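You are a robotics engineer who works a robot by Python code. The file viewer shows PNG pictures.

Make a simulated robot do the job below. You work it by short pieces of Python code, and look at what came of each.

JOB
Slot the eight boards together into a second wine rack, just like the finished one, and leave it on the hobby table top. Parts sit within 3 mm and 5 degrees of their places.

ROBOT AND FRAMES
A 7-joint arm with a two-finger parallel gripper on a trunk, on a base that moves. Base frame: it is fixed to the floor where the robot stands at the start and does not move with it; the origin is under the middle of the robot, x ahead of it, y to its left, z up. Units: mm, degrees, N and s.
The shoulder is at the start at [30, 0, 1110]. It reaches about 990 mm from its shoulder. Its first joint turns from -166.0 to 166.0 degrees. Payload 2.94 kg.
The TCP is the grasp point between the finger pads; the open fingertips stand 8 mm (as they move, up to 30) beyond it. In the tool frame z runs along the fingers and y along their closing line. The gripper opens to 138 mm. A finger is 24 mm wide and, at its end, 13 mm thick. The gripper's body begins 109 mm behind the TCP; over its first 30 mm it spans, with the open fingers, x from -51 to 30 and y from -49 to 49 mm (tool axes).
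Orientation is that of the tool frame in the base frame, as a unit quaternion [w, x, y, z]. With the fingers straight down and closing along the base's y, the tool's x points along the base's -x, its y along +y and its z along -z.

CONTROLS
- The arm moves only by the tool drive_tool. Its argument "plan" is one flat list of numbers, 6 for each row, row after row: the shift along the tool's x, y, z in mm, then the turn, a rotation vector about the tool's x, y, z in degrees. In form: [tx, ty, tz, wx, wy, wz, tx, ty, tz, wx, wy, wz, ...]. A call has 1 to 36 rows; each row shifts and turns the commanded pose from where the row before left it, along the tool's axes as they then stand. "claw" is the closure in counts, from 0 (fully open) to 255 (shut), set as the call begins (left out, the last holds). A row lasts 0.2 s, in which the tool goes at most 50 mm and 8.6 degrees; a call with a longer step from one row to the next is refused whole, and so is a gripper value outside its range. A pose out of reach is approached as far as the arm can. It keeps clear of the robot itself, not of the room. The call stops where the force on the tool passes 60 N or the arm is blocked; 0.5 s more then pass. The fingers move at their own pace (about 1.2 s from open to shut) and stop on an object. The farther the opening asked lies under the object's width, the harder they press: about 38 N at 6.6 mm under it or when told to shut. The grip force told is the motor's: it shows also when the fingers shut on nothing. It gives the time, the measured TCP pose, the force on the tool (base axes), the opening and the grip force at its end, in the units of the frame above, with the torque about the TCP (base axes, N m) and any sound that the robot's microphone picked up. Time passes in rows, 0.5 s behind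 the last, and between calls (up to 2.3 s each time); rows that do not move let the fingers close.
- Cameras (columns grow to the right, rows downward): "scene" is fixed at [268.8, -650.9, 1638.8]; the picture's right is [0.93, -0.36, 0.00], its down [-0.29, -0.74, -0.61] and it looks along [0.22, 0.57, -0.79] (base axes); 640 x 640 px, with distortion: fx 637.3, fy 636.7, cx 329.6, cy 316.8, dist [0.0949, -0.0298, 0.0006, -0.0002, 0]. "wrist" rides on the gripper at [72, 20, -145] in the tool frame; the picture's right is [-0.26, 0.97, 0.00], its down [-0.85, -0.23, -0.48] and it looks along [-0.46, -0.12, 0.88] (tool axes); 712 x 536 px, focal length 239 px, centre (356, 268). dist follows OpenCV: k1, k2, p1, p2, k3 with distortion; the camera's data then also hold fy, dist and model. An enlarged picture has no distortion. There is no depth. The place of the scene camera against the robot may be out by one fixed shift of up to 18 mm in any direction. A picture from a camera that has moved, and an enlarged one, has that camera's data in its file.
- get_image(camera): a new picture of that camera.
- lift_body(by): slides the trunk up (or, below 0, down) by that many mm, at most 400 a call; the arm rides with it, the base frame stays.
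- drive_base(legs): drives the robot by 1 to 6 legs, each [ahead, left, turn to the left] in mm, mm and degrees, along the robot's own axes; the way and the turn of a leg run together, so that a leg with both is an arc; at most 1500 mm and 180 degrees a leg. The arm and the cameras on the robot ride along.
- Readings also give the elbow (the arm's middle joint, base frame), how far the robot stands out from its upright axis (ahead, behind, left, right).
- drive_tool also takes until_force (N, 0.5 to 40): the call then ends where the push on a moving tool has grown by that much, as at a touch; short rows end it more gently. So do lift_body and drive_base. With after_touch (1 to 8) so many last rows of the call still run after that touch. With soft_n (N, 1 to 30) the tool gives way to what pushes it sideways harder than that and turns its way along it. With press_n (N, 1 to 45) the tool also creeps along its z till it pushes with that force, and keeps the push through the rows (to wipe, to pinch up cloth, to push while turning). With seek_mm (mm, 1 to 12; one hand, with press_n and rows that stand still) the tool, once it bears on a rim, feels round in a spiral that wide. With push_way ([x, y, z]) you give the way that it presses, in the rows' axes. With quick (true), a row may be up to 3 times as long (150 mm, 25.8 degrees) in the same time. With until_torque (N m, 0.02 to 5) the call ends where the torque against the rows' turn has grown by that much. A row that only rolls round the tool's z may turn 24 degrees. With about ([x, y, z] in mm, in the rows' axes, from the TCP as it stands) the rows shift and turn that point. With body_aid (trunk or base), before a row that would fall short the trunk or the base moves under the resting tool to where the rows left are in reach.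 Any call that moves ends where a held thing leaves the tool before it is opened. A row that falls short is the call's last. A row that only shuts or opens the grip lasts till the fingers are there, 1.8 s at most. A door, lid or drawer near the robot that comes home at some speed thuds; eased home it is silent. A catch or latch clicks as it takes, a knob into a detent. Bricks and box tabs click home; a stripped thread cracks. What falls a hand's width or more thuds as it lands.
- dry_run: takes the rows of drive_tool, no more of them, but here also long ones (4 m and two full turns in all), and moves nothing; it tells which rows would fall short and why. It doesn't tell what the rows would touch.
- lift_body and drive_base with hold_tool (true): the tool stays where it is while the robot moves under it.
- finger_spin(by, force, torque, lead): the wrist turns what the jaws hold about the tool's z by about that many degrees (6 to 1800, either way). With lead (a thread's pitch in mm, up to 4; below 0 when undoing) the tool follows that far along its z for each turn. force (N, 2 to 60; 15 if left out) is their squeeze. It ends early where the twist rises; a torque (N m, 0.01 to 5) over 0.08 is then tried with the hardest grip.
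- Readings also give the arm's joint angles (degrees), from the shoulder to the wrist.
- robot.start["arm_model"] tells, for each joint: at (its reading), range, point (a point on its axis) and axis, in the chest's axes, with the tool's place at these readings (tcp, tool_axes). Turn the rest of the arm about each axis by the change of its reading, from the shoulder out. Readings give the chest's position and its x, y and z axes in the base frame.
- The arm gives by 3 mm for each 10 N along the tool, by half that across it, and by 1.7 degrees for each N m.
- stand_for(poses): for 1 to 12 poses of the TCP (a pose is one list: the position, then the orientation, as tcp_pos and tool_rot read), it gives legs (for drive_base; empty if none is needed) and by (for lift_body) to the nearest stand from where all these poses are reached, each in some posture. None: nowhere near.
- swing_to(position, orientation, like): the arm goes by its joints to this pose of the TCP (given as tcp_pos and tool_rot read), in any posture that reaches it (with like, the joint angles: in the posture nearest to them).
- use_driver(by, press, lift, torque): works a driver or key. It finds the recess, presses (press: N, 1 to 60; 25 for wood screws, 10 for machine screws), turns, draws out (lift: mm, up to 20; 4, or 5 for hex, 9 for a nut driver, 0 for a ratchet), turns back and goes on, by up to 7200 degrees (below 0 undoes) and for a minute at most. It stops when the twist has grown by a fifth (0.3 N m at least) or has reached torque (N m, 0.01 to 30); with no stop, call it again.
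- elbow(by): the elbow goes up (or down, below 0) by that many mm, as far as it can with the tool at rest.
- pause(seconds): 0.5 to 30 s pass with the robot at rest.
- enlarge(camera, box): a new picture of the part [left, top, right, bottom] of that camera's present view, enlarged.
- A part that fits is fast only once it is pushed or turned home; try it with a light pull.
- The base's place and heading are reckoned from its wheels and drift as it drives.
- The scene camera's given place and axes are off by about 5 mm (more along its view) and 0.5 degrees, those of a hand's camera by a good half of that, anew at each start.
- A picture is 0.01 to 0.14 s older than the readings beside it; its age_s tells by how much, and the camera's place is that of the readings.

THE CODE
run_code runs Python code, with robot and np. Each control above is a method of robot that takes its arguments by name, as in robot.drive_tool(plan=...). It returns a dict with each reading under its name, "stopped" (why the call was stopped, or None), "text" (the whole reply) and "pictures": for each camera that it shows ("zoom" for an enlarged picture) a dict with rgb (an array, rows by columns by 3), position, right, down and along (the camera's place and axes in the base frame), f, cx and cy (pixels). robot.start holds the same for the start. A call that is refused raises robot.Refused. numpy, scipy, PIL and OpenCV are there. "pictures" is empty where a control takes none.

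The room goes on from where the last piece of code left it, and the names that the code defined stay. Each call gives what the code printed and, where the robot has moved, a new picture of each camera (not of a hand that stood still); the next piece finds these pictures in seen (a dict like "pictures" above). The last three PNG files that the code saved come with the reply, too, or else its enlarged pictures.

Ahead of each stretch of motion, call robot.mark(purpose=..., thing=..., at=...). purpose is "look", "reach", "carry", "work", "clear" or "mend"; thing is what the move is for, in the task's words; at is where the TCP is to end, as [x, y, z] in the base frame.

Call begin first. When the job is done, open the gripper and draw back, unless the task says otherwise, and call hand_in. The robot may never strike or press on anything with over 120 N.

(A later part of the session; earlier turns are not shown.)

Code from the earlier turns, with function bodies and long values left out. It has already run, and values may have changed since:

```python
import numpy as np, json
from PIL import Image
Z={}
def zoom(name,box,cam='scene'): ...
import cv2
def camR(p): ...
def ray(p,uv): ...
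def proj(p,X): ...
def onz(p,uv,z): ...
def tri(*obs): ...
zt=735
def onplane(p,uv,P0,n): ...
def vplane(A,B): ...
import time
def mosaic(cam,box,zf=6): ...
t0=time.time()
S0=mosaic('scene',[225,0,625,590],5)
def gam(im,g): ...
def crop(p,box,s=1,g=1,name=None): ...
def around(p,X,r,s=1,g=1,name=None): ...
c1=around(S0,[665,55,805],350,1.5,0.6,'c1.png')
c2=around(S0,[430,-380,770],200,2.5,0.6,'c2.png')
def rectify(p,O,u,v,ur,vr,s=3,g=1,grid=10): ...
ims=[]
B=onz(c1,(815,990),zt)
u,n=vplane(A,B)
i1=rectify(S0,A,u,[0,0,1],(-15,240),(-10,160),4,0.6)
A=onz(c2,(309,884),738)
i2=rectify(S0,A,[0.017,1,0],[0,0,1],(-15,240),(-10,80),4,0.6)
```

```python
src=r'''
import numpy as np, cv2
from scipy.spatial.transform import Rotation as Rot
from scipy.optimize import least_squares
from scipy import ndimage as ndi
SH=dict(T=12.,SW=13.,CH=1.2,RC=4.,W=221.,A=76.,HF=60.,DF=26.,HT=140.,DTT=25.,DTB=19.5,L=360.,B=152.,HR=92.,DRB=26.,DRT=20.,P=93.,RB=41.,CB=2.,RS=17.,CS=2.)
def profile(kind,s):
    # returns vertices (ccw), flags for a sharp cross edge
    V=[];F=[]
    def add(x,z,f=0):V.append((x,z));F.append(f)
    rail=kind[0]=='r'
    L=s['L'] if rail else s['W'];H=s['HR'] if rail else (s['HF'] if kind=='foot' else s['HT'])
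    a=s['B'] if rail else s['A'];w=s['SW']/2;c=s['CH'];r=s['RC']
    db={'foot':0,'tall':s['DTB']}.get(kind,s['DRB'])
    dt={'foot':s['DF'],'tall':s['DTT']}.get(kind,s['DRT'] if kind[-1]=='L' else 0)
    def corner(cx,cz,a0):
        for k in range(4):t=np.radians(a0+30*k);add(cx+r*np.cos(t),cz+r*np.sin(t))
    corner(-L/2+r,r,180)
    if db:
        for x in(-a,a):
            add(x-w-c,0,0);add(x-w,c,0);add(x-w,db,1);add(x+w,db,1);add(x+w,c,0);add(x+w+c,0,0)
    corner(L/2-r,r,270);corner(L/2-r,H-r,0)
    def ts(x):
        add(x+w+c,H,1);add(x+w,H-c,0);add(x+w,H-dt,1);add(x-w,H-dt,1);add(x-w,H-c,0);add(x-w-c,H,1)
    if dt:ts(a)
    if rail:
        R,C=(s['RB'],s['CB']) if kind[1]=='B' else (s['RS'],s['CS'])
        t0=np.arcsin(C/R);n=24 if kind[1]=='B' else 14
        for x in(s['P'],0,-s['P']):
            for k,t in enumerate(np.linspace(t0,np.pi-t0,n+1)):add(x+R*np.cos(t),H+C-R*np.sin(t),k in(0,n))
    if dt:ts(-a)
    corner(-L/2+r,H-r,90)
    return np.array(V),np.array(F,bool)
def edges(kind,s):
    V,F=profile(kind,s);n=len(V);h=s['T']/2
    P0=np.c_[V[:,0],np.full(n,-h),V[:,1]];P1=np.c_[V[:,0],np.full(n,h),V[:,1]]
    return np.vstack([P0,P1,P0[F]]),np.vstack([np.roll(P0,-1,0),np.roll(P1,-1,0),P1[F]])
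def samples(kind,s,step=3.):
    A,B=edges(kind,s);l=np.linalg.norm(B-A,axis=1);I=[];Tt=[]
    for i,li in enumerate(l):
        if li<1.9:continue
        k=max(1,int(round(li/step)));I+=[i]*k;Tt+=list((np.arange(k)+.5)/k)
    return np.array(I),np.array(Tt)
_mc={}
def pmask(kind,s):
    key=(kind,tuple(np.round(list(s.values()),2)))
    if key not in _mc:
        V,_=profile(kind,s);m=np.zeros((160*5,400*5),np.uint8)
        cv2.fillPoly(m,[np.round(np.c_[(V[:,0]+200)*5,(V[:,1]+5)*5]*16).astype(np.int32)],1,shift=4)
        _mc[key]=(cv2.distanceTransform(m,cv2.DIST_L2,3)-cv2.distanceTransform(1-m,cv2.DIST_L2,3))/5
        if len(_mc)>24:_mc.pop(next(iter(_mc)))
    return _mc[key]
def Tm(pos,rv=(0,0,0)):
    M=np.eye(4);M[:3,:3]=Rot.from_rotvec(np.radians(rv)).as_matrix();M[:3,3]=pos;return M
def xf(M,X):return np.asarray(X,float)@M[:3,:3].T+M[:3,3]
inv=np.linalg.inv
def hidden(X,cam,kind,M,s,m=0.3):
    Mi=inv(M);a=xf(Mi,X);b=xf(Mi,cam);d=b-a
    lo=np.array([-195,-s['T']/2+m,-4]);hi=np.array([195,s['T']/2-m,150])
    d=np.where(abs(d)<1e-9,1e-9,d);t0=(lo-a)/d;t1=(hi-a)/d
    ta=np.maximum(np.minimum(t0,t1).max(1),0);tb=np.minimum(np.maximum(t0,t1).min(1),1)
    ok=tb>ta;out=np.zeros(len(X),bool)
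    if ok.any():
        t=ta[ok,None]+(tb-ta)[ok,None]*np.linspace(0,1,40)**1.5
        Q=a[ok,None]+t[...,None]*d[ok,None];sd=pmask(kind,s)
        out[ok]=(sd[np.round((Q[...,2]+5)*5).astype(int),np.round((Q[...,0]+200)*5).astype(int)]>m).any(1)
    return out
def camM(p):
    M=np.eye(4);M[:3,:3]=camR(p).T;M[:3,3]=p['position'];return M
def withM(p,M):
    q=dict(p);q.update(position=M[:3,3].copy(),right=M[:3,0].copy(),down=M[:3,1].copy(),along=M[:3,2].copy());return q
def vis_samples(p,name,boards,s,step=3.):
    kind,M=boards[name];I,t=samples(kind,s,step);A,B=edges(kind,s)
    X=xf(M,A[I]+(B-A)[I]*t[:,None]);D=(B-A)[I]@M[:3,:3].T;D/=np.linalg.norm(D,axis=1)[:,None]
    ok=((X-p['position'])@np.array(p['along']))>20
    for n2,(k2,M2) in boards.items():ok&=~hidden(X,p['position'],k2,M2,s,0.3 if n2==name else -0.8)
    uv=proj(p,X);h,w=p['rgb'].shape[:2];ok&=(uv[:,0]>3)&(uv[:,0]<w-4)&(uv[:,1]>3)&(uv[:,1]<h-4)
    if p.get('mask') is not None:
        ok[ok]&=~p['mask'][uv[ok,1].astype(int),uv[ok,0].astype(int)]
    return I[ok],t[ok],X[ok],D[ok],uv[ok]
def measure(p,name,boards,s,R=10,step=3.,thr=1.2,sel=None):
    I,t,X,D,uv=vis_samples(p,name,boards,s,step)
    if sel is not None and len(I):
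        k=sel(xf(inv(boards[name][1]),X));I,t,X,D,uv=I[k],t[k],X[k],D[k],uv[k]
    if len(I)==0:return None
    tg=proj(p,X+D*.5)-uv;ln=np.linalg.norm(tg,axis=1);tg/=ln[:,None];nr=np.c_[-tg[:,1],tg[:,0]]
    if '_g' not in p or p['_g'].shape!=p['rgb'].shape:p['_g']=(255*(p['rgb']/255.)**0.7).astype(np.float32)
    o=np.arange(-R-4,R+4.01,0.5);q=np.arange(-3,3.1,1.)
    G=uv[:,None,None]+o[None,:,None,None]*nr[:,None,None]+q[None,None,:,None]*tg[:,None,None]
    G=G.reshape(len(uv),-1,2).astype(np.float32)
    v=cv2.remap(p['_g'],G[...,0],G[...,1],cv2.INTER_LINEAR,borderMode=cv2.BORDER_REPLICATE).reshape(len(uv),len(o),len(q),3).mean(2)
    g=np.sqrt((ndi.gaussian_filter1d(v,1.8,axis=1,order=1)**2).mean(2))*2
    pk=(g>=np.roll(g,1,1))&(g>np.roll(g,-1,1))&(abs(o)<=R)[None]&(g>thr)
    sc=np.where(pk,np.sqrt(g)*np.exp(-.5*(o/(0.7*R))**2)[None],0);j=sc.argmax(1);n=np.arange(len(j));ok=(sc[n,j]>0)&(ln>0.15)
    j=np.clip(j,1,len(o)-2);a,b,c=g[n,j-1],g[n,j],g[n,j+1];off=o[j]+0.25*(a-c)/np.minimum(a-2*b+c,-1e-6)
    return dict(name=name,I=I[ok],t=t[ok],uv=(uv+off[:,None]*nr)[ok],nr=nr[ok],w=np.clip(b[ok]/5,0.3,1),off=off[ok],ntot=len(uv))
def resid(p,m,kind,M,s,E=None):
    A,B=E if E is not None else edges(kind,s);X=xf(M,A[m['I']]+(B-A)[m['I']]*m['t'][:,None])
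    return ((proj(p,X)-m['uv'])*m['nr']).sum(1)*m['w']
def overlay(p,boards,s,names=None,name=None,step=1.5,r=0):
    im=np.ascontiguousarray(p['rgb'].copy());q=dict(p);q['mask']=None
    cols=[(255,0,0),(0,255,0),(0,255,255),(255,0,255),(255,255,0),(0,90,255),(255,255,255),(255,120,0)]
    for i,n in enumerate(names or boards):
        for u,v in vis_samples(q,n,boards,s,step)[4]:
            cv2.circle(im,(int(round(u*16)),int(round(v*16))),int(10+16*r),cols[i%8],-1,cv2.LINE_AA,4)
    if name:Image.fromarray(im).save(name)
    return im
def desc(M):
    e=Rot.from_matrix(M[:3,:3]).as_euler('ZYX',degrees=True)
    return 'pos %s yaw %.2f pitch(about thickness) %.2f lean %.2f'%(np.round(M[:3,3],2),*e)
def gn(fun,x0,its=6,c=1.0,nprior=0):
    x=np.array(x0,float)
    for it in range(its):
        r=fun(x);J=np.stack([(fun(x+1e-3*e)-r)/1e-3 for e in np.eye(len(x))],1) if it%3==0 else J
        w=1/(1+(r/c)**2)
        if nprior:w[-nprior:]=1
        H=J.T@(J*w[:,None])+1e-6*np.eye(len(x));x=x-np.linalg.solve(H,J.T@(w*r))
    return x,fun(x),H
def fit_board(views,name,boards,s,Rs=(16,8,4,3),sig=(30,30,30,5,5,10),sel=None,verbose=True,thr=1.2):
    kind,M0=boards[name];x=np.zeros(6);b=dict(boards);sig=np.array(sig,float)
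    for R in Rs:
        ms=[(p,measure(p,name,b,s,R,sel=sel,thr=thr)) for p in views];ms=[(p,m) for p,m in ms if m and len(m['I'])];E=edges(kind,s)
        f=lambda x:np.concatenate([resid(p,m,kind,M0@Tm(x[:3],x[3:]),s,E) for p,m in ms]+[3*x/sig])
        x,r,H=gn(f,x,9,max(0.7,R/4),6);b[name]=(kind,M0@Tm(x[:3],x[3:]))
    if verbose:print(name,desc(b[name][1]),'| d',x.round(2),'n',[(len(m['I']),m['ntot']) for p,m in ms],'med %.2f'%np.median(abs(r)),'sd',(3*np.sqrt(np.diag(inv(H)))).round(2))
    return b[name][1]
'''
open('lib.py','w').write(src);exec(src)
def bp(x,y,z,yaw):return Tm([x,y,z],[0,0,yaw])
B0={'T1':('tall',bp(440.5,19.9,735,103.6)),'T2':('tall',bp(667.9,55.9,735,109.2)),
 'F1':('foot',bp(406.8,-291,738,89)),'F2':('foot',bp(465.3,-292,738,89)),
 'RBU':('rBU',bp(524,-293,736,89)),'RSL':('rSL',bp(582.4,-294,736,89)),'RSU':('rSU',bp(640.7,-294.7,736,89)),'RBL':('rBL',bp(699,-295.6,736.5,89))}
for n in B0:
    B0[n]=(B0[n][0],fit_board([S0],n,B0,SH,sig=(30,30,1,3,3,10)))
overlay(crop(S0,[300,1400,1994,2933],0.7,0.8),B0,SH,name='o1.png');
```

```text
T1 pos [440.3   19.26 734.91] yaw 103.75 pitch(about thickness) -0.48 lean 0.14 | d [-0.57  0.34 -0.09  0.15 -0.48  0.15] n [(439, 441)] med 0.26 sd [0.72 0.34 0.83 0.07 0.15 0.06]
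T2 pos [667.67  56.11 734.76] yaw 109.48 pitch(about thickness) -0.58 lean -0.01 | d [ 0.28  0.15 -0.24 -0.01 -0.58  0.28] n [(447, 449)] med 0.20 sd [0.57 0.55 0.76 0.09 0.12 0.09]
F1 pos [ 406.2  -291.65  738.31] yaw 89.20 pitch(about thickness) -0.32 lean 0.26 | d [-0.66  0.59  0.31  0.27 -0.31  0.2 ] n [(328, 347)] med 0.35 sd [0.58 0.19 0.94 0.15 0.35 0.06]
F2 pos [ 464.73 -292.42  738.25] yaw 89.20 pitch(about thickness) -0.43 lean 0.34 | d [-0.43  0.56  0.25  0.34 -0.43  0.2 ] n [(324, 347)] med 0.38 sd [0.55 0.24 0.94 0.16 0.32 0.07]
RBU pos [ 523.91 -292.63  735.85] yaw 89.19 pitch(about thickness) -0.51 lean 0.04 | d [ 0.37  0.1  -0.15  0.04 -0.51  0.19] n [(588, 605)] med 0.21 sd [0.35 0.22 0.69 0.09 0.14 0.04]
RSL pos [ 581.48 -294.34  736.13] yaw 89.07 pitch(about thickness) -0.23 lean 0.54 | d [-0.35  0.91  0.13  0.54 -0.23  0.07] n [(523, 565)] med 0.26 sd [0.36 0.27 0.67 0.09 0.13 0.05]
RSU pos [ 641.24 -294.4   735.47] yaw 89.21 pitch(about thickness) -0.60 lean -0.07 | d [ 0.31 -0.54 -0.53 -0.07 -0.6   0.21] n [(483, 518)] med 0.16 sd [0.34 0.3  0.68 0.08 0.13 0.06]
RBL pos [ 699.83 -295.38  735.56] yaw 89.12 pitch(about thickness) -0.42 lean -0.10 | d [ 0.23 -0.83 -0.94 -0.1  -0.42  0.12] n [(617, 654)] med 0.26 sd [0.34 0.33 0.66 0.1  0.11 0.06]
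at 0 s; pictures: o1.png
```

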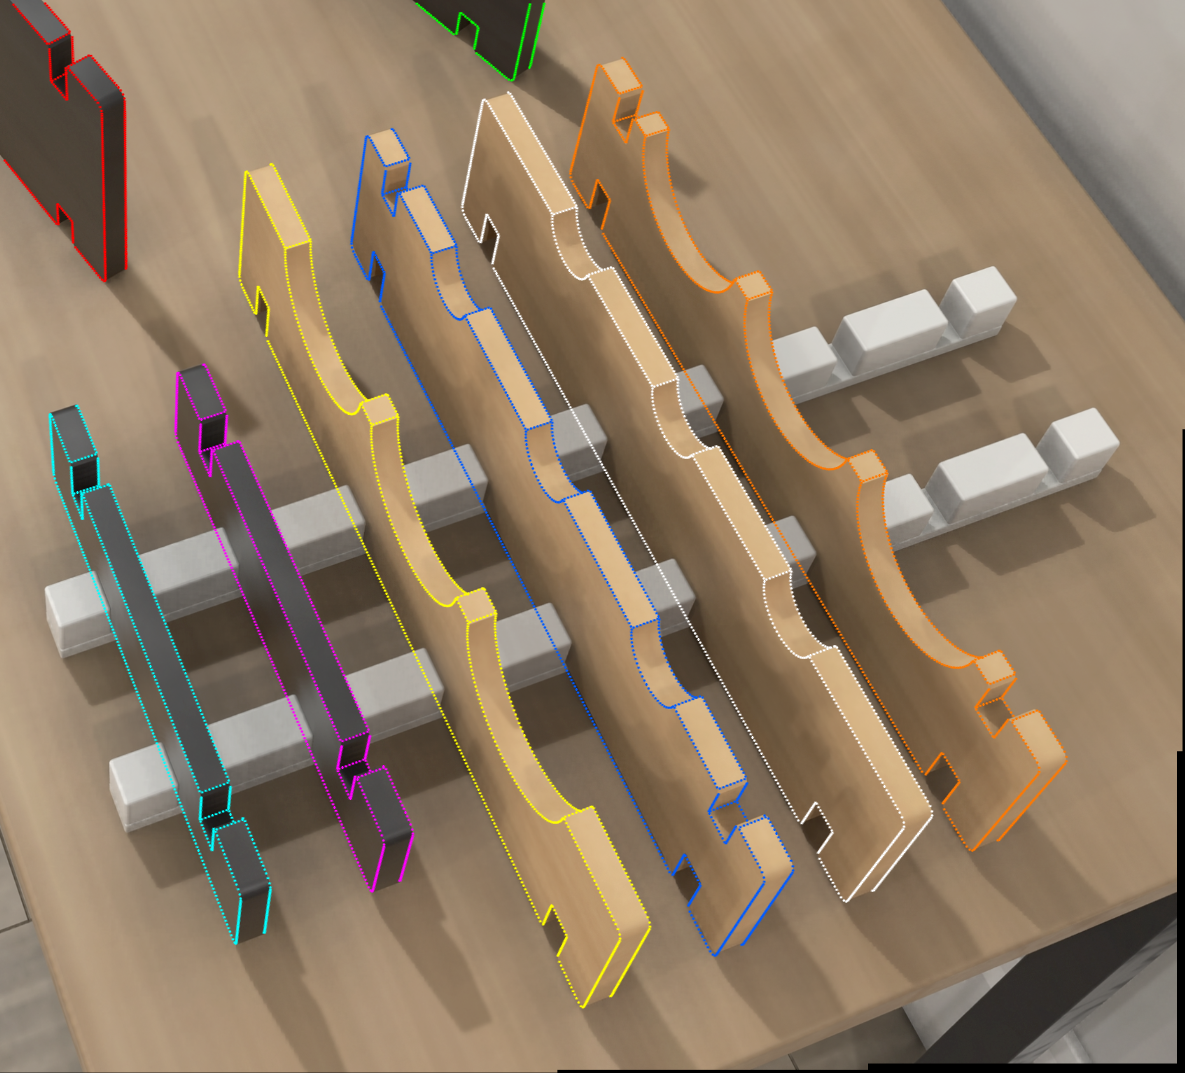

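```python
W0=mosaic('wrist',[320,185,712,400],5)
def tcpM(r):
    q=r['tool_rot'];M=np.eye(4);M[:3,:3]=Rot.from_quat([q[1],q[2],q[3],q[0]]).as_matrix();M[:3,3]=r['tcp_pos'];return M
print(robot.start['tool_rot'],robot.start['tcp_pos'])
with np.printoptions(precision=4):print(inv(tcpM(robot.start))@camM(W0),W0['f'],W0['position'])
def gripmask(p,dil=9):
    im=cv2.GaussianBlur(p['rgb'],(0,0),2).astype(int)
    m=((im[...,1]>im[...,0]+3)&(im.sum(2)>150))|(im[...,2]>im[...,0]+16)|(im.sum(2)<6)
    m=cv2.morphologyEx(m.astype(np.uint8),cv2.MORPH_OPEN,np.ones((7,7),np.uint8))
    return cv2.dilate(m,np.ones((2*dil+1,2*dil+1),np.uint8))>0
W0['mask']=gripmask(W0)
def rack(M,s,pre='m',zl=None,zu=None):
    # rack frame: x along the end boards (small scallops at -x), y along the rails
    zl=s['HF']-s['DF']-s['DRB'] if zl is None else zl
    zu=s['HF']+s['HT']-s['DTT']-s['DRB'] if zu is None else zu
    d={}
    for i,y in((1,-s['B']),(2,s['B'])):
        d[pre+'F%d'%i]=('foot',M@bp(0,y,0,0));d[pre+'T%d'%i]=('tall',M@bp(0,y,s['HF'],0))
    for k,x in(('S',-s['A']),('B',s['A'])):
        d[pre+'R%sL'%k]=('r%sL'%k,M@bp(x,0,zl,90));d[pre+'R%sU'%k]=('r%sU'%k,M@bp(x,0,zu,90))
    return d
MR=rack(bp(788,522,732,-1),SH)
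for n in MR: MR[n]=(MR[n][0],fit_board([S0],n,MR,SH,sig=(10,10,1,1,1,2)))
overlay(crop(S0,[200,0,1200,900],1,0.7),MR,SH,name='o1.png')
overlay(crop(W0,[0,0,1960,1075],0.7,0.7),B0,SH,name='o2.png');
```

```text
[0.0, -0.001, 1.0, -0.001] [253.3, -381.9, 1012.8]
[[  -0.263    -0.8483   -0.4595   73.5615]
 [   0.9648   -0.2322   -0.1235   19.1555]
 [  -0.0019   -0.4758    0.8795 -145.8385]
 [   0.        0.        0.        1.    ]] 1196.4 [ 179.7 -362.6 1158.6]
mF1 pos [785.95 373.3  732.22] yaw -1.50 pitch(about thickness) -0.31 lean 0.47 | d [ 0.54  3.29  0.22  0.47 -0.31 -0.5 ] n [(117, 117)] med 0.14 sd [0.64 1.14 0.97 0.87 0.31 0.27]
mT1 pos [786.25 372.32 792.86] yaw -1.13 pitch(about thickness) 0.15 lean -0.64 | d [ 0.87  2.31  0.86 -0.64  0.15 -0.13] n [(292, 295)] med 0.47 sd [0.67 1.18 0.92 0.2  0.16 0.2 ]
mF2 pos [790.92 679.62 732.19] yaw -2.16 pitch(about thickness) 0.19 lean 0.14 | d [ 0.17  5.65  0.19  0.14  0.18 -1.16] n [(66, 66)] med 0.29 sd [0.92 1.85 0.98 0.96 0.64 0.46]
mT2 pos [791.83 681.67 792.32] yaw -2.03 pitch(about thickness) 0.48 lean -0.30 | d [ 1.04  7.71  0.32 -0.29  0.48 -1.03] n [(125, 129)] med 0.30 sd [0.84 2.36 0.97 0.65 0.27 0.52]
mRSL pos [713.86 530.65 740.27] yaw 89.33 pitch(about thickness) -0.77 lean 0.11 | d [ 7.36 -1.72  0.27  0.11 -0.77  0.33] n [(295, 302)] med 0.29 sd [1.52 0.49 0.97 0.15 0.19 0.08]
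mRSU pos [715.18 531.48 881.46] yaw 89.37 pitch(about thickness) -0.75 lean 0.21 | d [ 8.2  -3.02  0.46  0.21 -0.75  0.37] n [(335, 337)] med 0.30 sd [1.72 0.56 0.93 0.13 0.16 0.08]
mRBL pos [866.2  527.73 740.13] yaw 89.30 pitch(about thickness) -0.71 lean 0.03 | d [ 7.1  -2.09  0.13  0.04 -0.71  0.3 ] n [(208, 209)] med 0.27 sd [1.5  0.78 0.97 0.29 0.17 0.08]
mRBU pos [868.09 529.06 881.24] yaw 89.40 pitch(about thickness) -0.81 lean -0.08 | d [ 8.45 -3.95  0.24 -0.07 -0.81  0.4 ] n [(356, 357)] med 0.24 sd [1.68 0.74 0.93 0.18 0.13 0.1 ]
at 0 s; pictures: o1.png, o2.png
```

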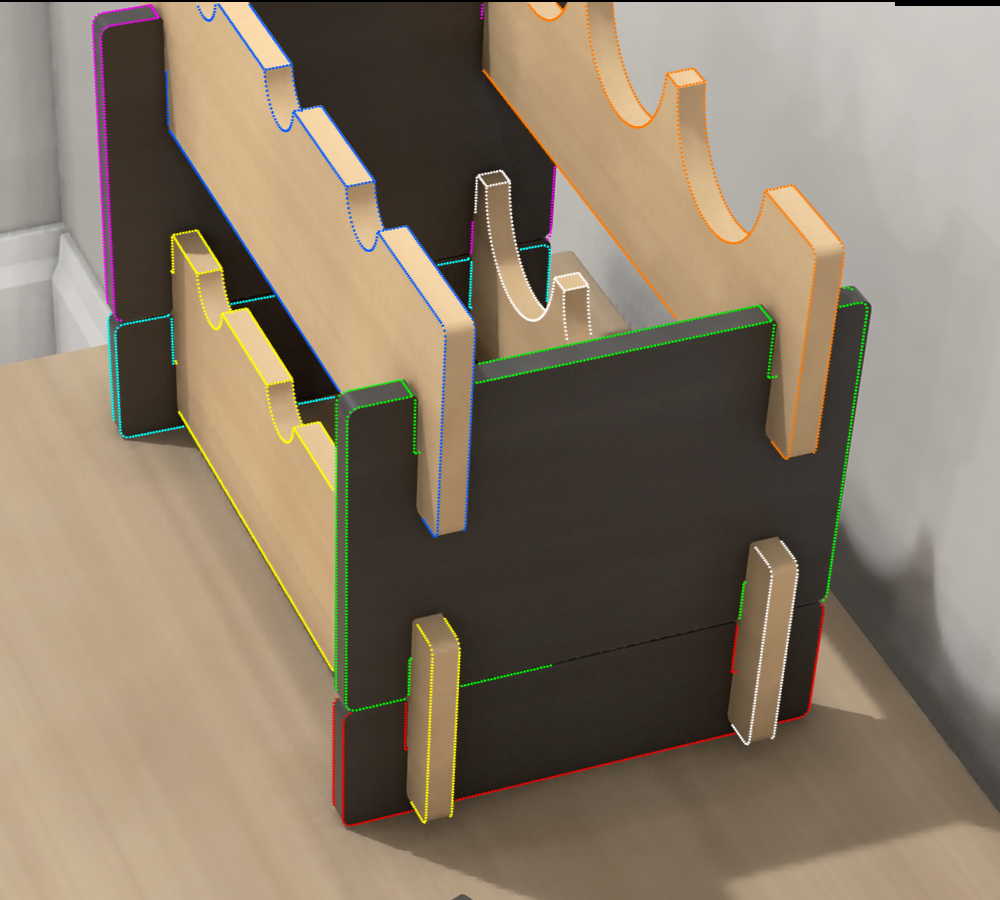

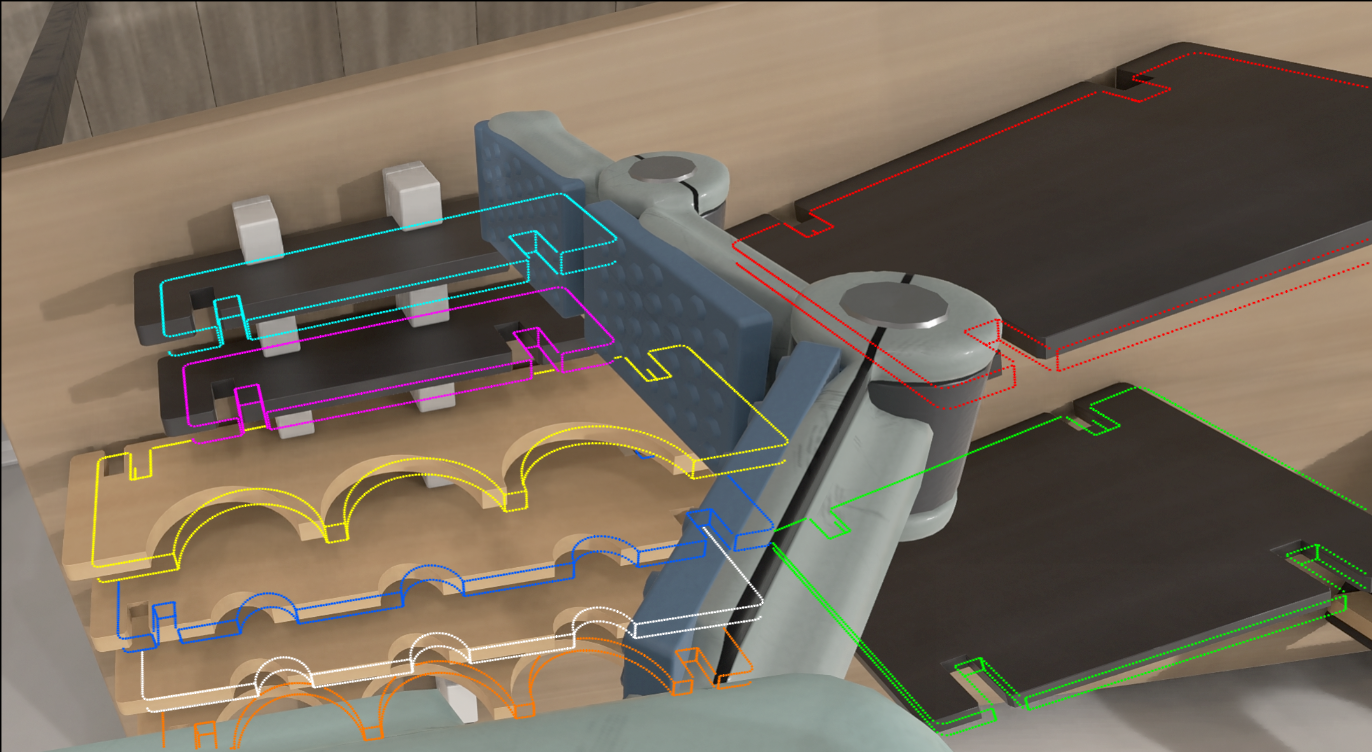

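```python
m=W0['mask'].astype(np.uint8)
cv2.fillPoly(m,[(np.array([(470,105),(560,105),(735,160),(735,230),(800,275),(900,265),(1005,310),(1005,380),(950,540),(900,545),(845,675),(960,752),(615,752),(625,620),(720,470),(560,320),(475,245)])/0.7).astype(np.int32)],1);W0['mask']=m>0
def fit_cam(p,boards,s,Rs=(30,16,8,4),M0=None,names=None,sig=(30,30,30,3,3,3),verbose=True):
    M0=camM(p) if M0 is None else M0;x=np.zeros(6);sig=np.array(sig,float)
    p['_g']=(255*(p['rgb']/255.)**0.7).astype(np.float32) if '_g' not in p else p['_g']
    for R in Rs:
        q=withM(p,M0@Tm(x[:3],x[3:]));ms=[measure(q,n,boards,s,R) for n in (names or boards)];ms=[m for m in ms if m and len(m['I'])]
        E={m['name']:edges(boards[m['name']][0],s) for m in ms}
        def f(x):
            q=withM(p,M0@Tm(x[:3],x[3:]));return np.concatenate([resid(q,m,*boards[m['name']],s,E[m['name']]) for m in ms]+[3*x/sig])
        x,r,H=gn(f,x,9,max(.7,R/4),6)
    if verbose:print('cam d',x,'med %.2f'%np.median(abs(r)),len(r),'sd',(3*np.sqrt(np.diag(inv(H)))).round(2))
    return M0@Tm(x[:3],x[3:])
Mw=fit_cam(W0,B0,SH,M0=Tm([8,14,0])@camM(W0))
print(Mw[:3,3]-W0['position'])
keys=[k for k in SH if k not in('CH','RC')]
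names=list(B0)
def unpack(x):
    s=dict(SH);i=0
    for k in keys:s[k]=SH[k]+x[i];i+=1
    Ms=camM(S0).copy();Ms[:3,3]+=x[i:i+3];Ms[:3,:3]=Tm([0,0,0],x[i+3:i+6])[:3,:3]@Ms[:3,:3];i+=6
    Mv=Mw.copy();Mv[:3,3]+=x[i:i+3];Mv[:3,:3]=Tm([0,0,0],x[i+3:i+6])[:3,:3]@Mv[:3,:3];i+=6
    z=735+x[i];dz=3+x[i+1];i+=2;b={};pr=[]
    for n in names:
        M=B0[n][1];yaw=np.degrees(np.arctan2(M[1,0],M[0,0]))
        b[n]=(B0[n][0],bp(M[0,3]+x[i],M[1,3]+x[i+1],z+(0 if n[0]=='T' else dz),yaw+x[i+2])@Tm([0,0,0],[x[i+3],0,0]));pr.append(x[i+3]/(0.01 if n[0]=='T' else 0.05));i+=4
    b.update(rack(bp(790+x[i],528+x[i+1],z,-0.7+x[i+2]),s,zl=8+x[i+3],zu=149+x[i+4]))
    D=Mv@inv(camM(W0));Ds=Ms@inv(camM(S0))
    pr=np.r_[pr,(Mv[:3,3]-W0['position'])/2,np.degrees(Rot.from_matrix(D[:3,:3]).as_rotvec())/0.25,(Ms[:3,3]-S0['position'])/9,np.degrees(Rot.from_matrix(Ds[:3,:3]).as_rotvec())/0.4]
    return s,Ms,Mv,b,pr,z,dz
allb={**B0,**MR}
ms=[(0,measure(S0,n,allb,SH,4)) for n in allb]+[(1,measure(withM(W0,Mw),n,B0,SH,4)) for n in B0]
x=np.zeros(len(keys)+14+4*8+5)
def f(x):
    s,Ms,Mv,b,pr,z,dz=unpack(x);c=[withM(S0,Ms),withM(W0,Mv)];E={k:edges(k,s) for k in set(v[0] for v in b.values())}
    return np.concatenate([resid(c[i],m,*b[m['name']],s,E[b[m['name']][0]]) for i,m in ms if m]+[3*pr])
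for it in range(2):
    x,r,H=gn(f,x,6,30 if it==0 else 1,20);x,r,H=gn(f,x,9,0.7,20)
    s,Ms,Mv,b,pr,z,dz=unpack(x)
    ms=[(0,measure(withM(S0,Ms),n,b,s,3)) for n in b]+[(1,measure(withM(W0,Mv),n,b,s,3)) for n in B0]
print({k:round(v,2) for k,v in s.items()},np.median(abs(r)),z,dz,x[-5:])
print('wrist',pr[8:11]*2,pr[11:14]*.25,'scene',pr[14:17]*9,pr[17:]*.4)
for n in b:print(n,desc(b[n][1]))
overlay(crop(withM(W0,Mv),[0,0,1960,1075],0.7,0.7),b,s,names=names,name='o2.png');
```

```text
cam d [-6.67  4.04 10.72  0.32  0.81 -0.14] med 0.65 2172 sd [0.25 0.24 0.27 0.03 0.03 0.01]
[14.62  5.3  -7.5 ]
{'T': np.float64(11.78), 'SW': np.float64(12.69), 'CH': 1.2, 'RC': 4.0, 'W': np.float64(217.86), 'A': np.float64(74.44), 'HF': np.float64(59.59), 'DF': np.float64(25.25), 'HT': np.float64(138.03), 'DTT': np.float64(25.06), 'DTB': np.float64(19.18), 'L': np.float64(353.08), 'B': np.float64(148.82), 'HR': np.float64(89.23), 'DRB': np.float64(24.83), 'DRT': np.float64(20.12), 'P': np.float64(91.3), 'RB': np.float64(39.75), 'CB': np.float64(1.86), 'RS': np.float64(16.87), 'CS': np.float64(1.91)} 0.21645614322969006 744.8391151243129 7.580320512408704 [-21.12 -35.36  -0.43   1.32  -0.56]
wrist [ 0.91 -0.17 -0.06] [ 0.01 -0.05  0.2 ] scene [-18.46   3.48   1.12] [-0.56 -0.21 -0.34]
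T1 pos [426.27   2.46 744.84] yaw 103.40 pitch(about thickness) 0.00 lean 0.00
T2 pos [650.15  37.44 744.84] yaw 109.12 pitch(about thickness) 0.00 lean -0.00
F1 pos [ 390.59 -303.89  752.42] yaw 88.85 pitch(about thickness) 0.00 lean -0.01
F2 pos [ 448.12 -305.03  752.42] yaw 88.84 pitch(about thickness) 0.00 lean -0.01
RBU pos [ 505.72 -306.19  752.42] yaw 88.86 pitch(about thickness) 0.00 lean -0.01
RSL pos [ 563.23 -307.35  752.42] yaw 88.86 pitch(about thickness) 0.00 lean -0.00
RSU pos [ 620.74 -308.52  752.42] yaw 88.86 pitch(about thickness) 0.00 lean -0.01
RBL pos [ 678.29 -309.65  752.42] yaw 88.85 pitch(about thickness) 0.00 lean -0.02
mF1 pos [765.93 343.85 744.84] yaw -1.13 pitch(about thickness) 0.00 lean 0.00
mT1 pos [765.93 343.85 804.42] yaw -1.13 pitch(about thickness) 0.00 lean 0.00
mF2 pos [771.82 641.43 744.84] yaw -1.13 pitch(about thickness) 0.00 lean 0.00
mT2 pos [771.82 641.43 804.42] yaw -1.13 pitch(about thickness) 0.00 lean 0.00
mRSL pos [694.45 494.11 754.16] yaw 88.87 pitch(about thickness) 0.00 lean 0.00
mRSU pos [694.45 494.11 893.28] yaw 88.87 pitch(about thickness) 0.00 lean 0.00
mRBL pos [843.3  491.17 754.16] yaw 88.87 pitch(about thickness) 0.00 lean 0.00
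mRBU pos [843.3  491.17 893.28] yaw 88.87 pitch(about thickness) 0.00 lean 0.00
at 0 s; pictures: o2.png
```

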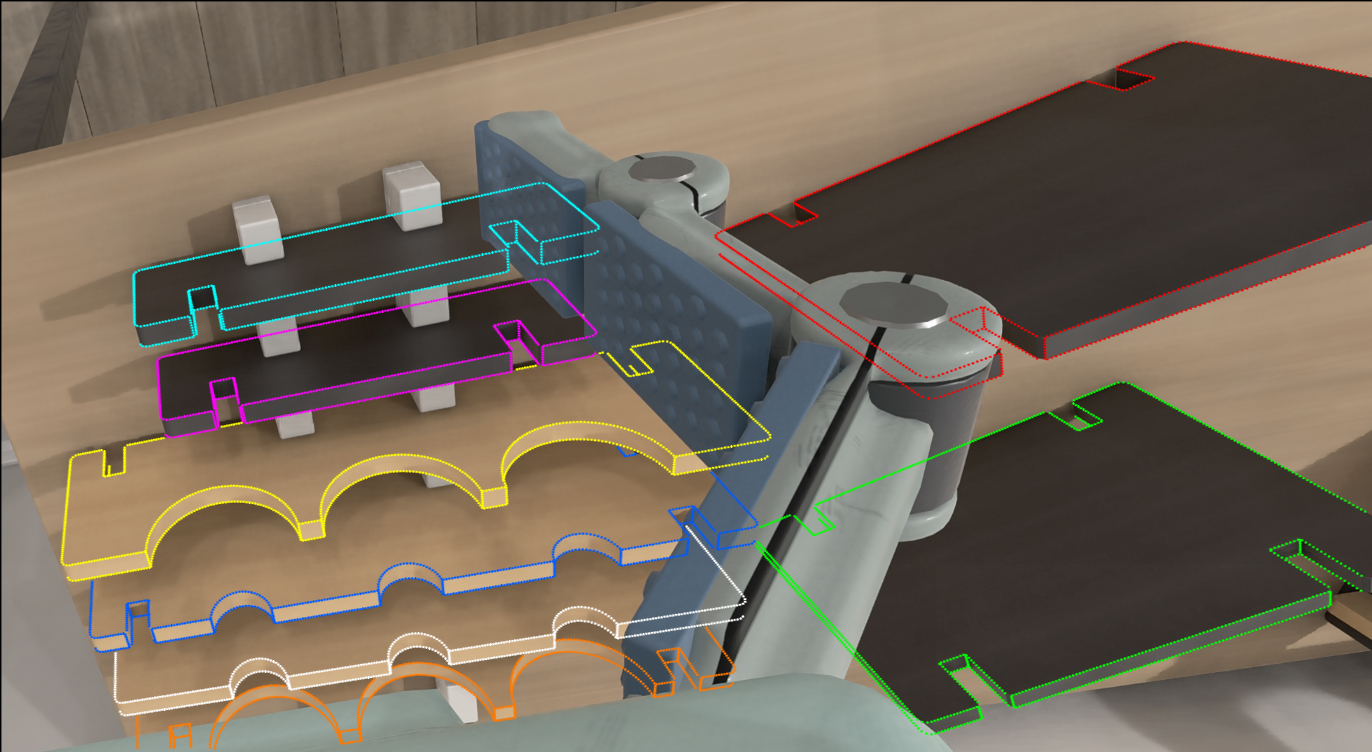

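```python
k=150/s['B'];C=Mv[:3,3].copy()
def sc(M):
    M=M.copy();M[:3,3]=C+k*(M[:3,3]-C);return M
SH1={a:(v*k) for a,v in s.items()};print({a:round(float(v),2) for a,v in SH1.items()})
WB={n:(v[0],sc(v[1])) for n,v in b.items()};MS=sc(Ms);MW0=Mv.copy()
print('scene shift',MS[:3,3]-S0['position'])
for n in names:print(n,desc(WB[n][1]))
ZT=WB['T1'][1][2,3]
s0=withM(Z['s0'],MS);w0=withM(Z['w0'],MW0)
print('table',[onz(s0,uv,ZT) for uv in [(145,97),(200,268),(325,639)]],[onz(w0,uv,ZT) for uv in [(297,238),(711,141)]])
print('knee',tri((s0,(178,545)),(w0,(424,98))),'toe',tri((s0,(178,588)),(w0,(402,92))))
for z in(650,740,850,950):print(z,onz(s0,(128,380),z),onz(s0,(70,390),z),onz(s0,(80,470),z))
def toolM(pos,yaw):
    # fingers down, tool x along the base direction 'yaw'
    a=np.radians(yaw);M=np.eye(4);M[:3,0]=[np.cos(a),np.sin(a),0];M[:3,2]=[0,0,-1];M[:3,1]=np.cross(M[:3,2],M[:3,0]);M[:3,3]=pos;return M
def pq(M):
    q=Rot.from_matrix(M[:3,:3]).as_quat();return [float(v) for v in list(M[:3,3])+[q[3],q[0],q[1],q[2]]]
poses=[toolM([682,-309,790],89),toolM([682,-309,960],89),toolM([392,-303,795],89),toolM([480,520,790],180),toolM([480,520,990],180),toolM([428,5,860],103),toolM([555,370,1040],90)]
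print(robot.stand_for(poses=[pq(M) for M in poses]))
```

```text
{'T': 11.87, 'SW': 12.79, 'CH': 1.21, 'RC': 4.03, 'W': 219.59, 'A': 75.03, 'HF': 60.06, 'DF': 25.45, 'HT': 139.12, 'DTT': 25.26, 'DTB': 19.33, 'L': 355.88, 'B': 150.0, 'HR': 89.94, 'DRB': 25.03, 'DRT': 20.28, 'P': 92.02, 'RB': 40.06, 'CB': 1.88, 'RS': 17.0, 'CS': 1.93}
scene shift [-17.91   1.22   4.94]
T1 pos [428.22   5.36 741.56] yaw 103.40 pitch(about thickness) 0.00 lean 0.00
T2 pos [653.88  40.62 741.56] yaw 109.12 pitch(about thickness) 0.00 lean -0.00
F1 pos [ 392.25 -303.42  749.2 ] yaw 88.85 pitch(about thickness) 0.00 lean -0.01
F2 pos [ 450.24 -304.58  749.2 ] yaw 88.84 pitch(about thickness) 0.00 lean -0.01
RBU pos [ 508.3  -305.74  749.2 ] yaw 88.86 pitch(about thickness) 0.00 lean -0.01
RSL pos [ 566.27 -306.91  749.2 ] yaw 88.86 pitch(about thickness) 0.00 lean -0.00
RSU pos [ 624.24 -308.09  749.2 ] yaw 88.86 pitch(about thickness) 0.00 lean -0.01
RBL pos [ 682.24 -309.23  749.2 ] yaw 88.85 pitch(about thickness) 0.00 lean -0.02
table [array([343.49, 731.11, 741.56]), array([323.93, 172.5 , 741.56]), array([ 313.7 , -493.  ,  741.56])] [array([ 309.63, -510.58,  741.56]), array([325.16, 165.59, 741.56])]
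knee (array([ 127.87, -137.37,  281.35]), [np.float64(2.2507072572450233), np.float64(2.2507072572450144)]) toe (array([  85.68, -166.01,  110.22]), [np.float64(3.3405999078739974), np.float64(3.340599907873936)])
650 [143.98  41.9  650.  ] [ 47.01  58.7  650.  ] [ 41.33 -99.54 650.  ]
740 [153.66 -20.74 740.  ] [ 65.48  -5.46 740.  ] [  60.31 -149.37  740.  ]
850 [165.5  -97.29 850.  ] [ 88.04 -83.87 850.  ] [  83.5  -210.26  850.  ]
950 [ 176.25 -166.88  950.  ] [ 108.56 -155.16  950.  ] [ 104.59 -265.62  950.  ]
{'stopped': None, 'text': 'legs: [[150.0, 75.0, 0.0]]\nby: 100.0', 'legs': [[150.0, 75.0, 0.0]], 'by': 100.0, 'pictures': {}}
at 0 s; pictures: scene, wrist
```

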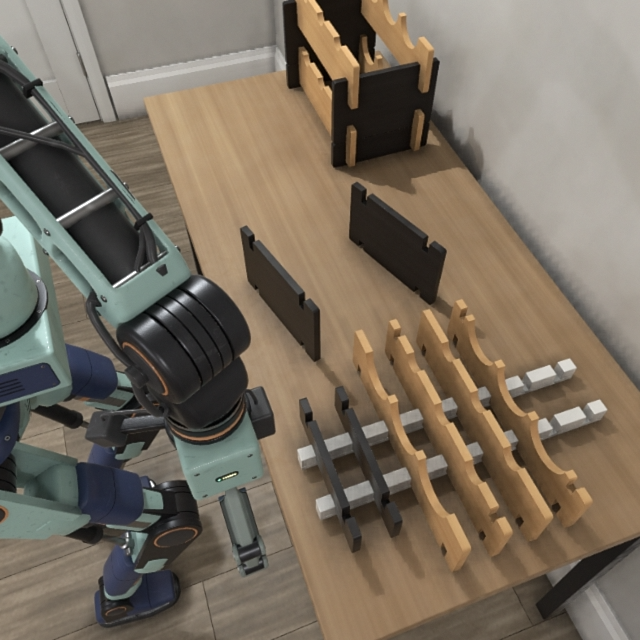

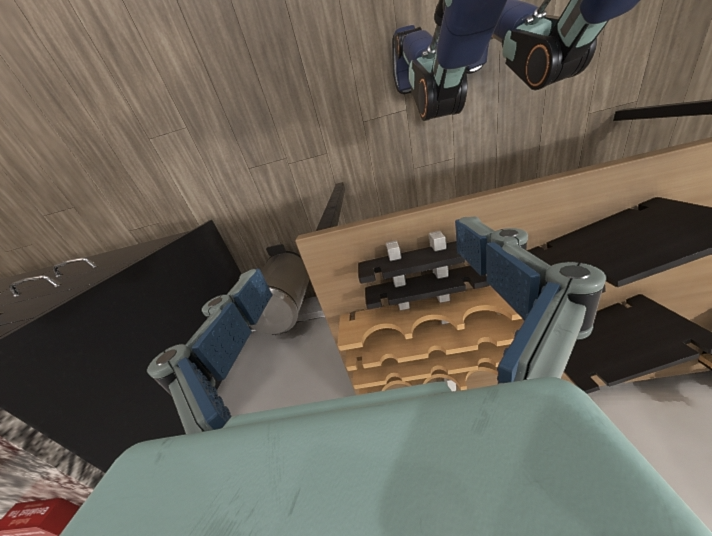

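```python
def row(Ma,Mb):
    D=inv(Ma)@Mb;return list(D[:3,3])+list(np.degrees(Rot.from_matrix(D[:3,:3]).as_rotvec()))
def rows(M0,Ms):
    out=[]
    for M in Ms:out+=row(M0,M);M0=M
    return [float(round(v,4)) for v in out]
T0=tcpM(robot.start)
for sh in ([110,30,0],[125,40,0]):
    S=Tm(-np.array(sh,float))
    print(sh,robot.stand_for(poses=[pq(S@M) for M in poses])['text'])
    for M in poses:print('  ',M[:3,3],robot.stand_for(poses=[pq(S@M)])['text'].replace('\n',' '))
    route=[toolM([392,-303,900],89),toolM([392,-303,800],89),toolM([392,-303,950],89),toolM([450,0,990],120),toolM([480,520,950],180),toolM([480,520,790],180),toolM([480,520,960],180),toolM([560,0,980],130),toolM([682,-309,960],89),toolM([682,-309,790],89),toolM([682,-309,990],89),toolM([555,370,1040],90),toolM([428,5,960],103),toolM([428,5,860],103),toolM([428,5,1040],103)]
    print(robot.dry_run(plan=rows(T0,[S@M for M in route[:11]]))['text'])
    print(robot.dry_run(plan=rows(T0,[S@M for M in route[10:]]))['text'])
```

```text
[110, 30, 0] legs: []
by: 0.0
   [ 682. -309.  790.] legs: [[75.0, -75.0, 0.0]] by: 0.0
   [ 682. -309.  960.] legs: [[75.0, -75.0, 0.0]] by: 0.0
   [ 392. -303.  795.] legs: [] by: 0.0
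   [480. 520. 790.] legs: [[75.0, 0.0, 0.0]] by: 0.0
   [480. 520. 990.] legs: [[0.0, 75.0, 0.0]] by: 0.0
   [428.   5. 860.] legs: [] by: 0.0
   [ 555.  370. 1040.] legs: [] by: 0.0
every row is in reach
every row is in reach
[125, 40, 0] legs: []
by: 0.0
   [ 682. -309.  790.] legs: [[75.0, 0.0, 0.0]] by: 0.0
   [ 682. -309.  960.] legs: [[75.0, -75.0, 0.0]] by: 0.0
   [ 392. -303.  795.] legs: [] by: 0.0
   [480. 520. 790.] legs: [[0.0, 75.0, 0.0]] by: 0.0
   [480. 520. 990.] legs: [[0.0, 75.0, 0.0]] by: 0.0
   [428.   5. 860.] legs: [] by: 0.0
   [ 555.  370. 1040.] legs: [] by: 0.0
every row is in reach
every row is in reach
at 0 s; pictures: scene, wrist
```

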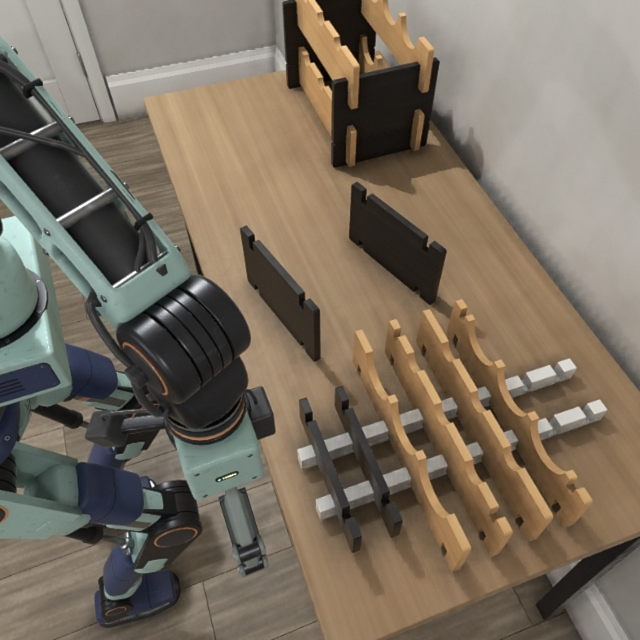

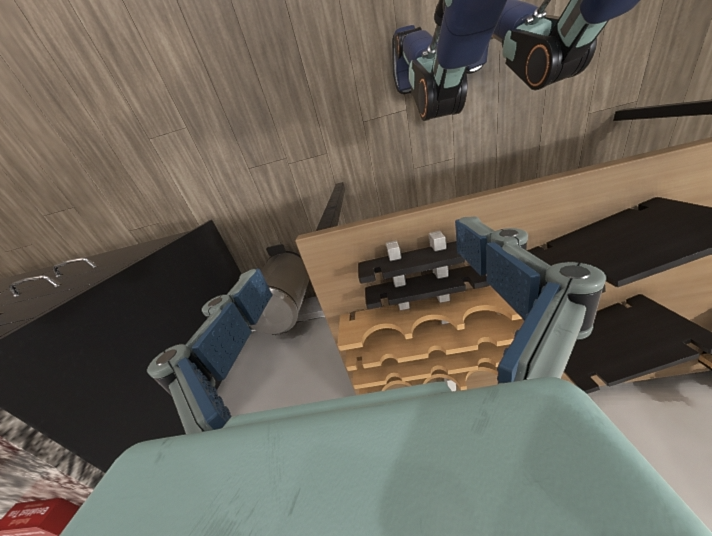

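```python
robot.mark(purpose='reach',thing='first low dark foot board',at=[373,-347,1013])
R=robot.drive_base(legs=[[120,35,0]]);print(R['text'])
LOG=[robot.start,R]
w=robot.get_image(camera='wrist');print(w.keys());w=w['pictures']['wrist']
with np.printoptions(precision=4):print(inv(tcpM(R))@camM(w))
```

```text
t: 1.5
tcp_pos: [376.0, -345.3, 1013.4]
tool_rot: [0.0, -0.001, 1.0, -0.001]
wrist_force: [0.9, -0.2, -0.1]
wrist_torque: [-0.02, 0.02, 0.03]
opening: 137.9
finger_force: 0.1
joint angles: [47.2, 16.2, -14.6, 107.4, 4.8, 57.0, -63.9]
elbow: [238.7, -68.4, 1446.9]
trunk travel left (down, up): [-330.0, 123.0]
robot x, y, heading: [118.9, 36.1, 0.0]
stands out: [305.0, 283.0, 283.0, 475.0]
chest position: [123.2, 37.1, 1110.6]
chest axes: [[1.0, 0.0, -0.0003], [0.0, 1.0, -0.0001], [0.0003, 0.0001, 1.0]]
dict_keys(['stopped', 'text', 'taken', 'pictures'])
[[  -0.264    -0.8483   -0.4591   74.4595]
 [   0.9645   -0.2324   -0.1253   20.1587]
 [  -0.0004   -0.4758    0.8795 -145.1405]
 [   0.        0.        0.        1.    ]]
at 1 s; pictures: scene, wrist
```

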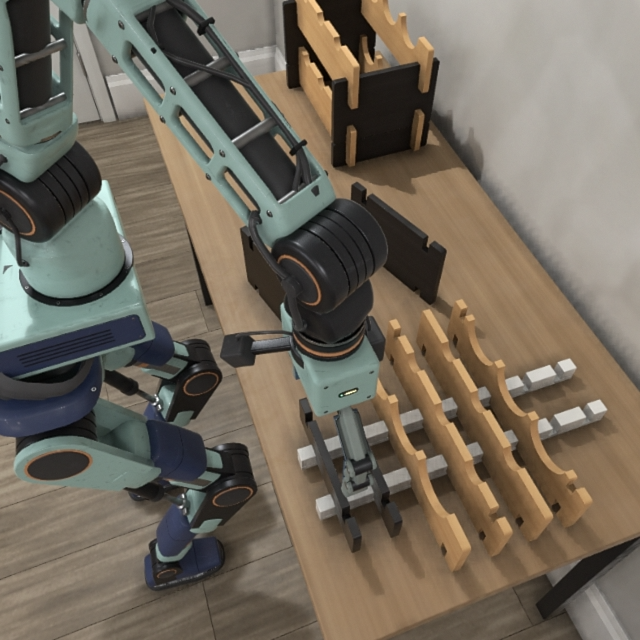

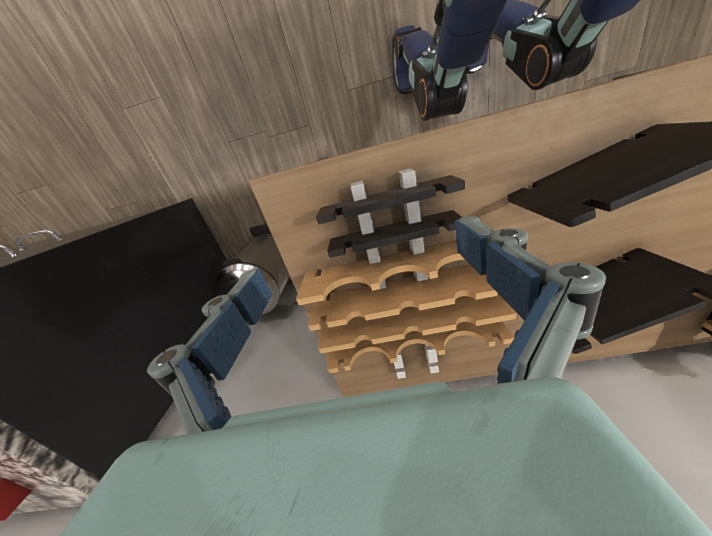

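```python
SH=dict(SH1);S0c=withM(S0,MS)
OBS=[]
def wbox(p,boards,names=None,pad=10):
    U=np.vstack([vis_samples(p,n,{n:boards[n]},SH,10)[4] for n in (names or boards)]);U=U[U[:,1]<470]
    return [max(0,U[:,0].min()-pad),max(0,U[:,1].min()-pad),min(712,U[:,0].max()+pad),min(536,U[:,1].max()+pad)]
W1=mosaic('wrist',wbox(w,WB,names),4);W1['mask']=gripmask(W1)
M1=fit_cam(W1,WB,SH,Rs=(12,6,3),names=names)
OBS=[dict(tcp=tcpM(robot.start),rep=camM(W0),cam=MW0,p=W0),dict(tcp=tcpM(R),rep=camM(W1),cam=M1,p=W1)]
def dif(A,B):return np.r_[A[:3,3]-B[:3,3],np.degrees(Rot.from_matrix(A[:3,:3]@B[:3,:3].T).as_rotvec())]
for o in OBS:print(dif(o['cam'],o['rep']))
h,w_=W1['rgb'].shape[:2]
overlay(crop(withM(W1,M1),[0,0,w_,h],0.8,0.7),WB,SH,names=names,name='o2.png');
```

```text
cam d [-3.12 -0.93 -0.24 -0.03  0.22 -0.17] med 0.19 2746 sd [0.2  0.23 0.15 0.03 0.03 0.01]
[ 0.91 -0.17 -0.06  0.01 -0.05  0.2 ]
[-1.72 -2.76 -0.23  0.1  -0.06  0.26]
at 1 s; pictures: o2.png
```

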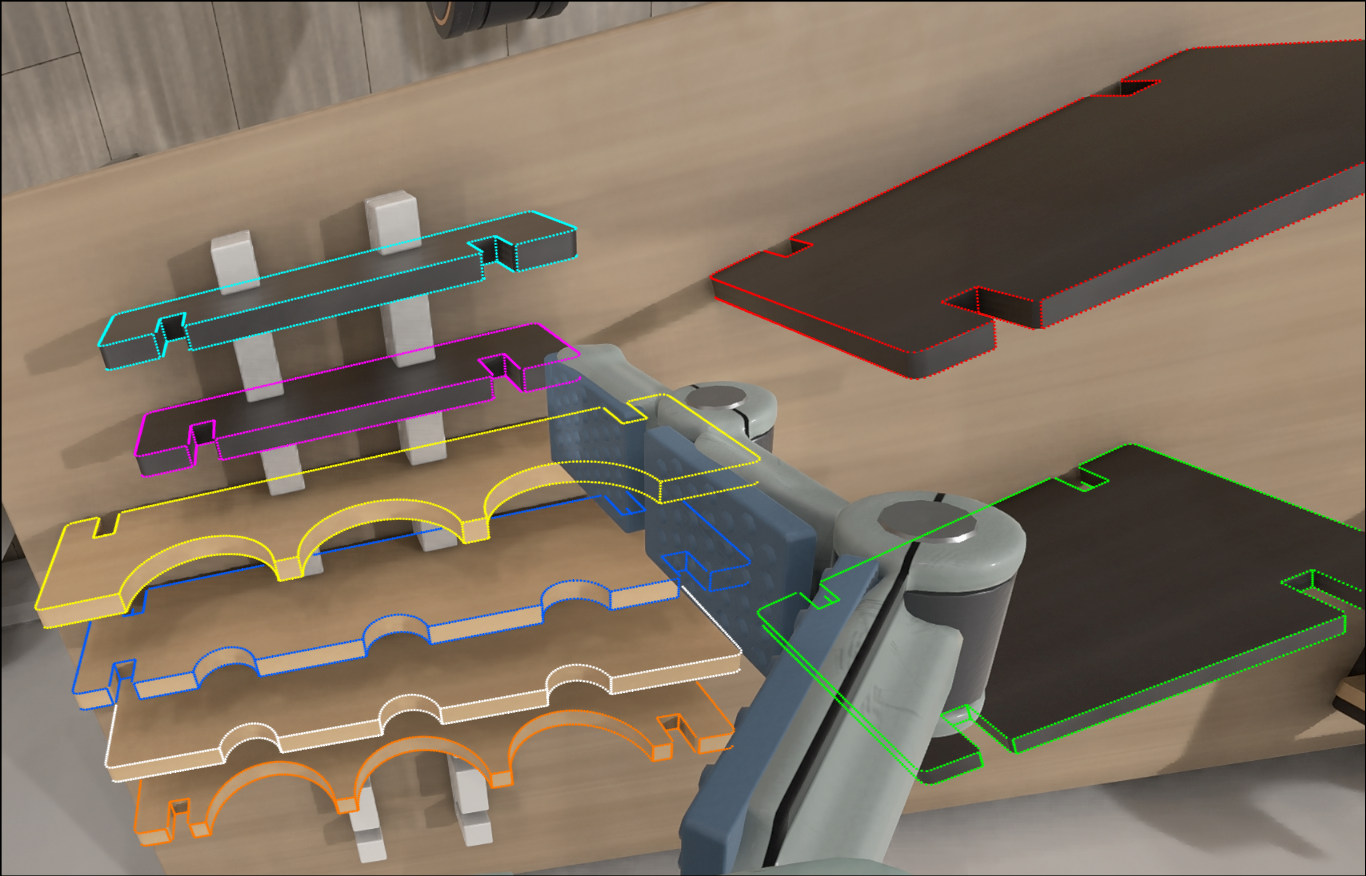

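```python
MOUNT_R=(inv(OBS[1]['tcp'])@OBS[1]['rep'])
def path(M0,Ws,blend=60,v=46,w=8.0,acc=16,vend=None):
    """flowing path through the poses Ws; returns poses, one for each row"""
    P=[M0]+list(Ws);R0=M0[:3,:3];kk=v/w
    Q=np.array([np.r_[M[:3,3],kk*np.degrees(Rot.from_matrix(M[:3,:3]@R0.T).as_rotvec())] for M in P])
    nrm=lambda d:np.maximum(np.linalg.norm(d[...,:3],axis=-1),np.linalg.norm(d[...,3:],axis=-1))
    bl=list(blend) if np.ndim(blend) else [blend]*(len(P)-2)
    pts=[Q[0]]
    for i in range(1,len(Q)-1):
        a,b=Q[i-1]-Q[i],Q[i+1]-Q[i];la,lb=nrm(a),nrm(b)
        A=Q[i]+a/la*min(bl[i-1],la*(0.9 if i==1 else .5));B=Q[i]+b/lb*min(bl[i-1],lb*(0.9 if i==len(Q)-2 else .5))
        for t in np.linspace(0,1,15):pts.append((1-t)**2*A+2*t*(1-t)*Q[i]+t*t*B)
    pts.append(Q[-1]);pts=np.array(pts);sl=np.r_[0,np.cumsum(nrm(np.diff(pts,axis=0)))];L=sl[-1]
    for n in range(1,200):
        i=np.arange(n)+.6;st=np.minimum(v,np.minimum(acc*i,(vend or acc)*i[::-1]))
        if st.sum()>=L:break
    ss=np.cumsum(st)*L/st.sum();out=[]
    for s_ in ss:
        q=np.array([np.interp(s_,sl,pts[:,j]) for j in range(6)]);M=Tm(q[:3],q[3:]/kk);M[:3,:3]=M[:3,:3]@R0;out.append(M)
    return out
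def show(R):
    print('t',R['t'],'tcp',R['tcp_pos'],'F',R['wrist_force'],'Tq',R['wrist_torque'],'open',R['opening'],R['finger_force'],'q',R['joint angles'],'chest',R['chest position'],'STOP:',R['stopped'])
def run(Ms,hold=0,full=False,**kw):
    global CMD,R
    pl=rows(CMD,Ms)+[0.]*6*hold
    R=robot.drive_tool(plan=pl,**kw);LOG.append(R)
    print(R['text']) if full else show(R)
    if Ms:CMD=Ms[-1]
    print('   rows',len(pl)//6,'meas-cmd',dif(tcpM(R),CMD))
    return R
def go(Ws,blend=60,v=46,w=8.0,acc=16,vend=None,**kw):
    return run(path(CMD,Ws,blend,v,w,acc,vend),**kw)
CMD=toolM([376.3,-345.3,1013.4],180)
robot.mark(purpose='reach',thing='first low dark foot board',at=[394,-301,805])
go([toolM([394,-301,875],88.7)],claw=190,full=True)
w=robot.get_image(camera='wrist')['pictures']['wrist']
with np.printoptions(precision=4):print(inv(tcpM(R))@camM(w))
```

```text
t: 4.7
tcp_pos: [391.8, -301.0, 874.4]
tool_rot: [0.001, 0.716, 0.698, 0.001]
wrist_force: [0.2, -0.5, -0.1]
wrist_torque: [-0.01, 0.03, -0.03]
opening: 35.1
finger_force: 0.0
joint angles: [31.4, 28.9, -27.4, 119.7, 22.4, 36.1, 17.2]
elbow: [315.8, -81.7, 1410.1]
joints allow a turn about the tool's z of: [190.0, -260.0]
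trunk travel left (down, up): [-330.0, 123.0]
robot x, y, heading: [120.8, 35.2, 0.2]
stands out: [318.0, 283.0, 283.0, 389.0]
chest position: [123.5, 37.3, 1110.6]
chest axes: [[1.0, 0.0, 0.0], [0.0, 1.0, 0.0], [0.0, 0.0, 1.0]]
   rows 15 meas-cmd [-2.2   0.   -0.6  -0.   -0.16 -0.16]
[[  -0.26     -0.8493   -0.4595   72.4063]
 [   0.9656   -0.2286   -0.124    19.1745]
 [   0.0003   -0.4759    0.8795 -145.4437]
 [   0.        0.        0.        1.    ]]
at 5 s; pictures: scene, wrist
```

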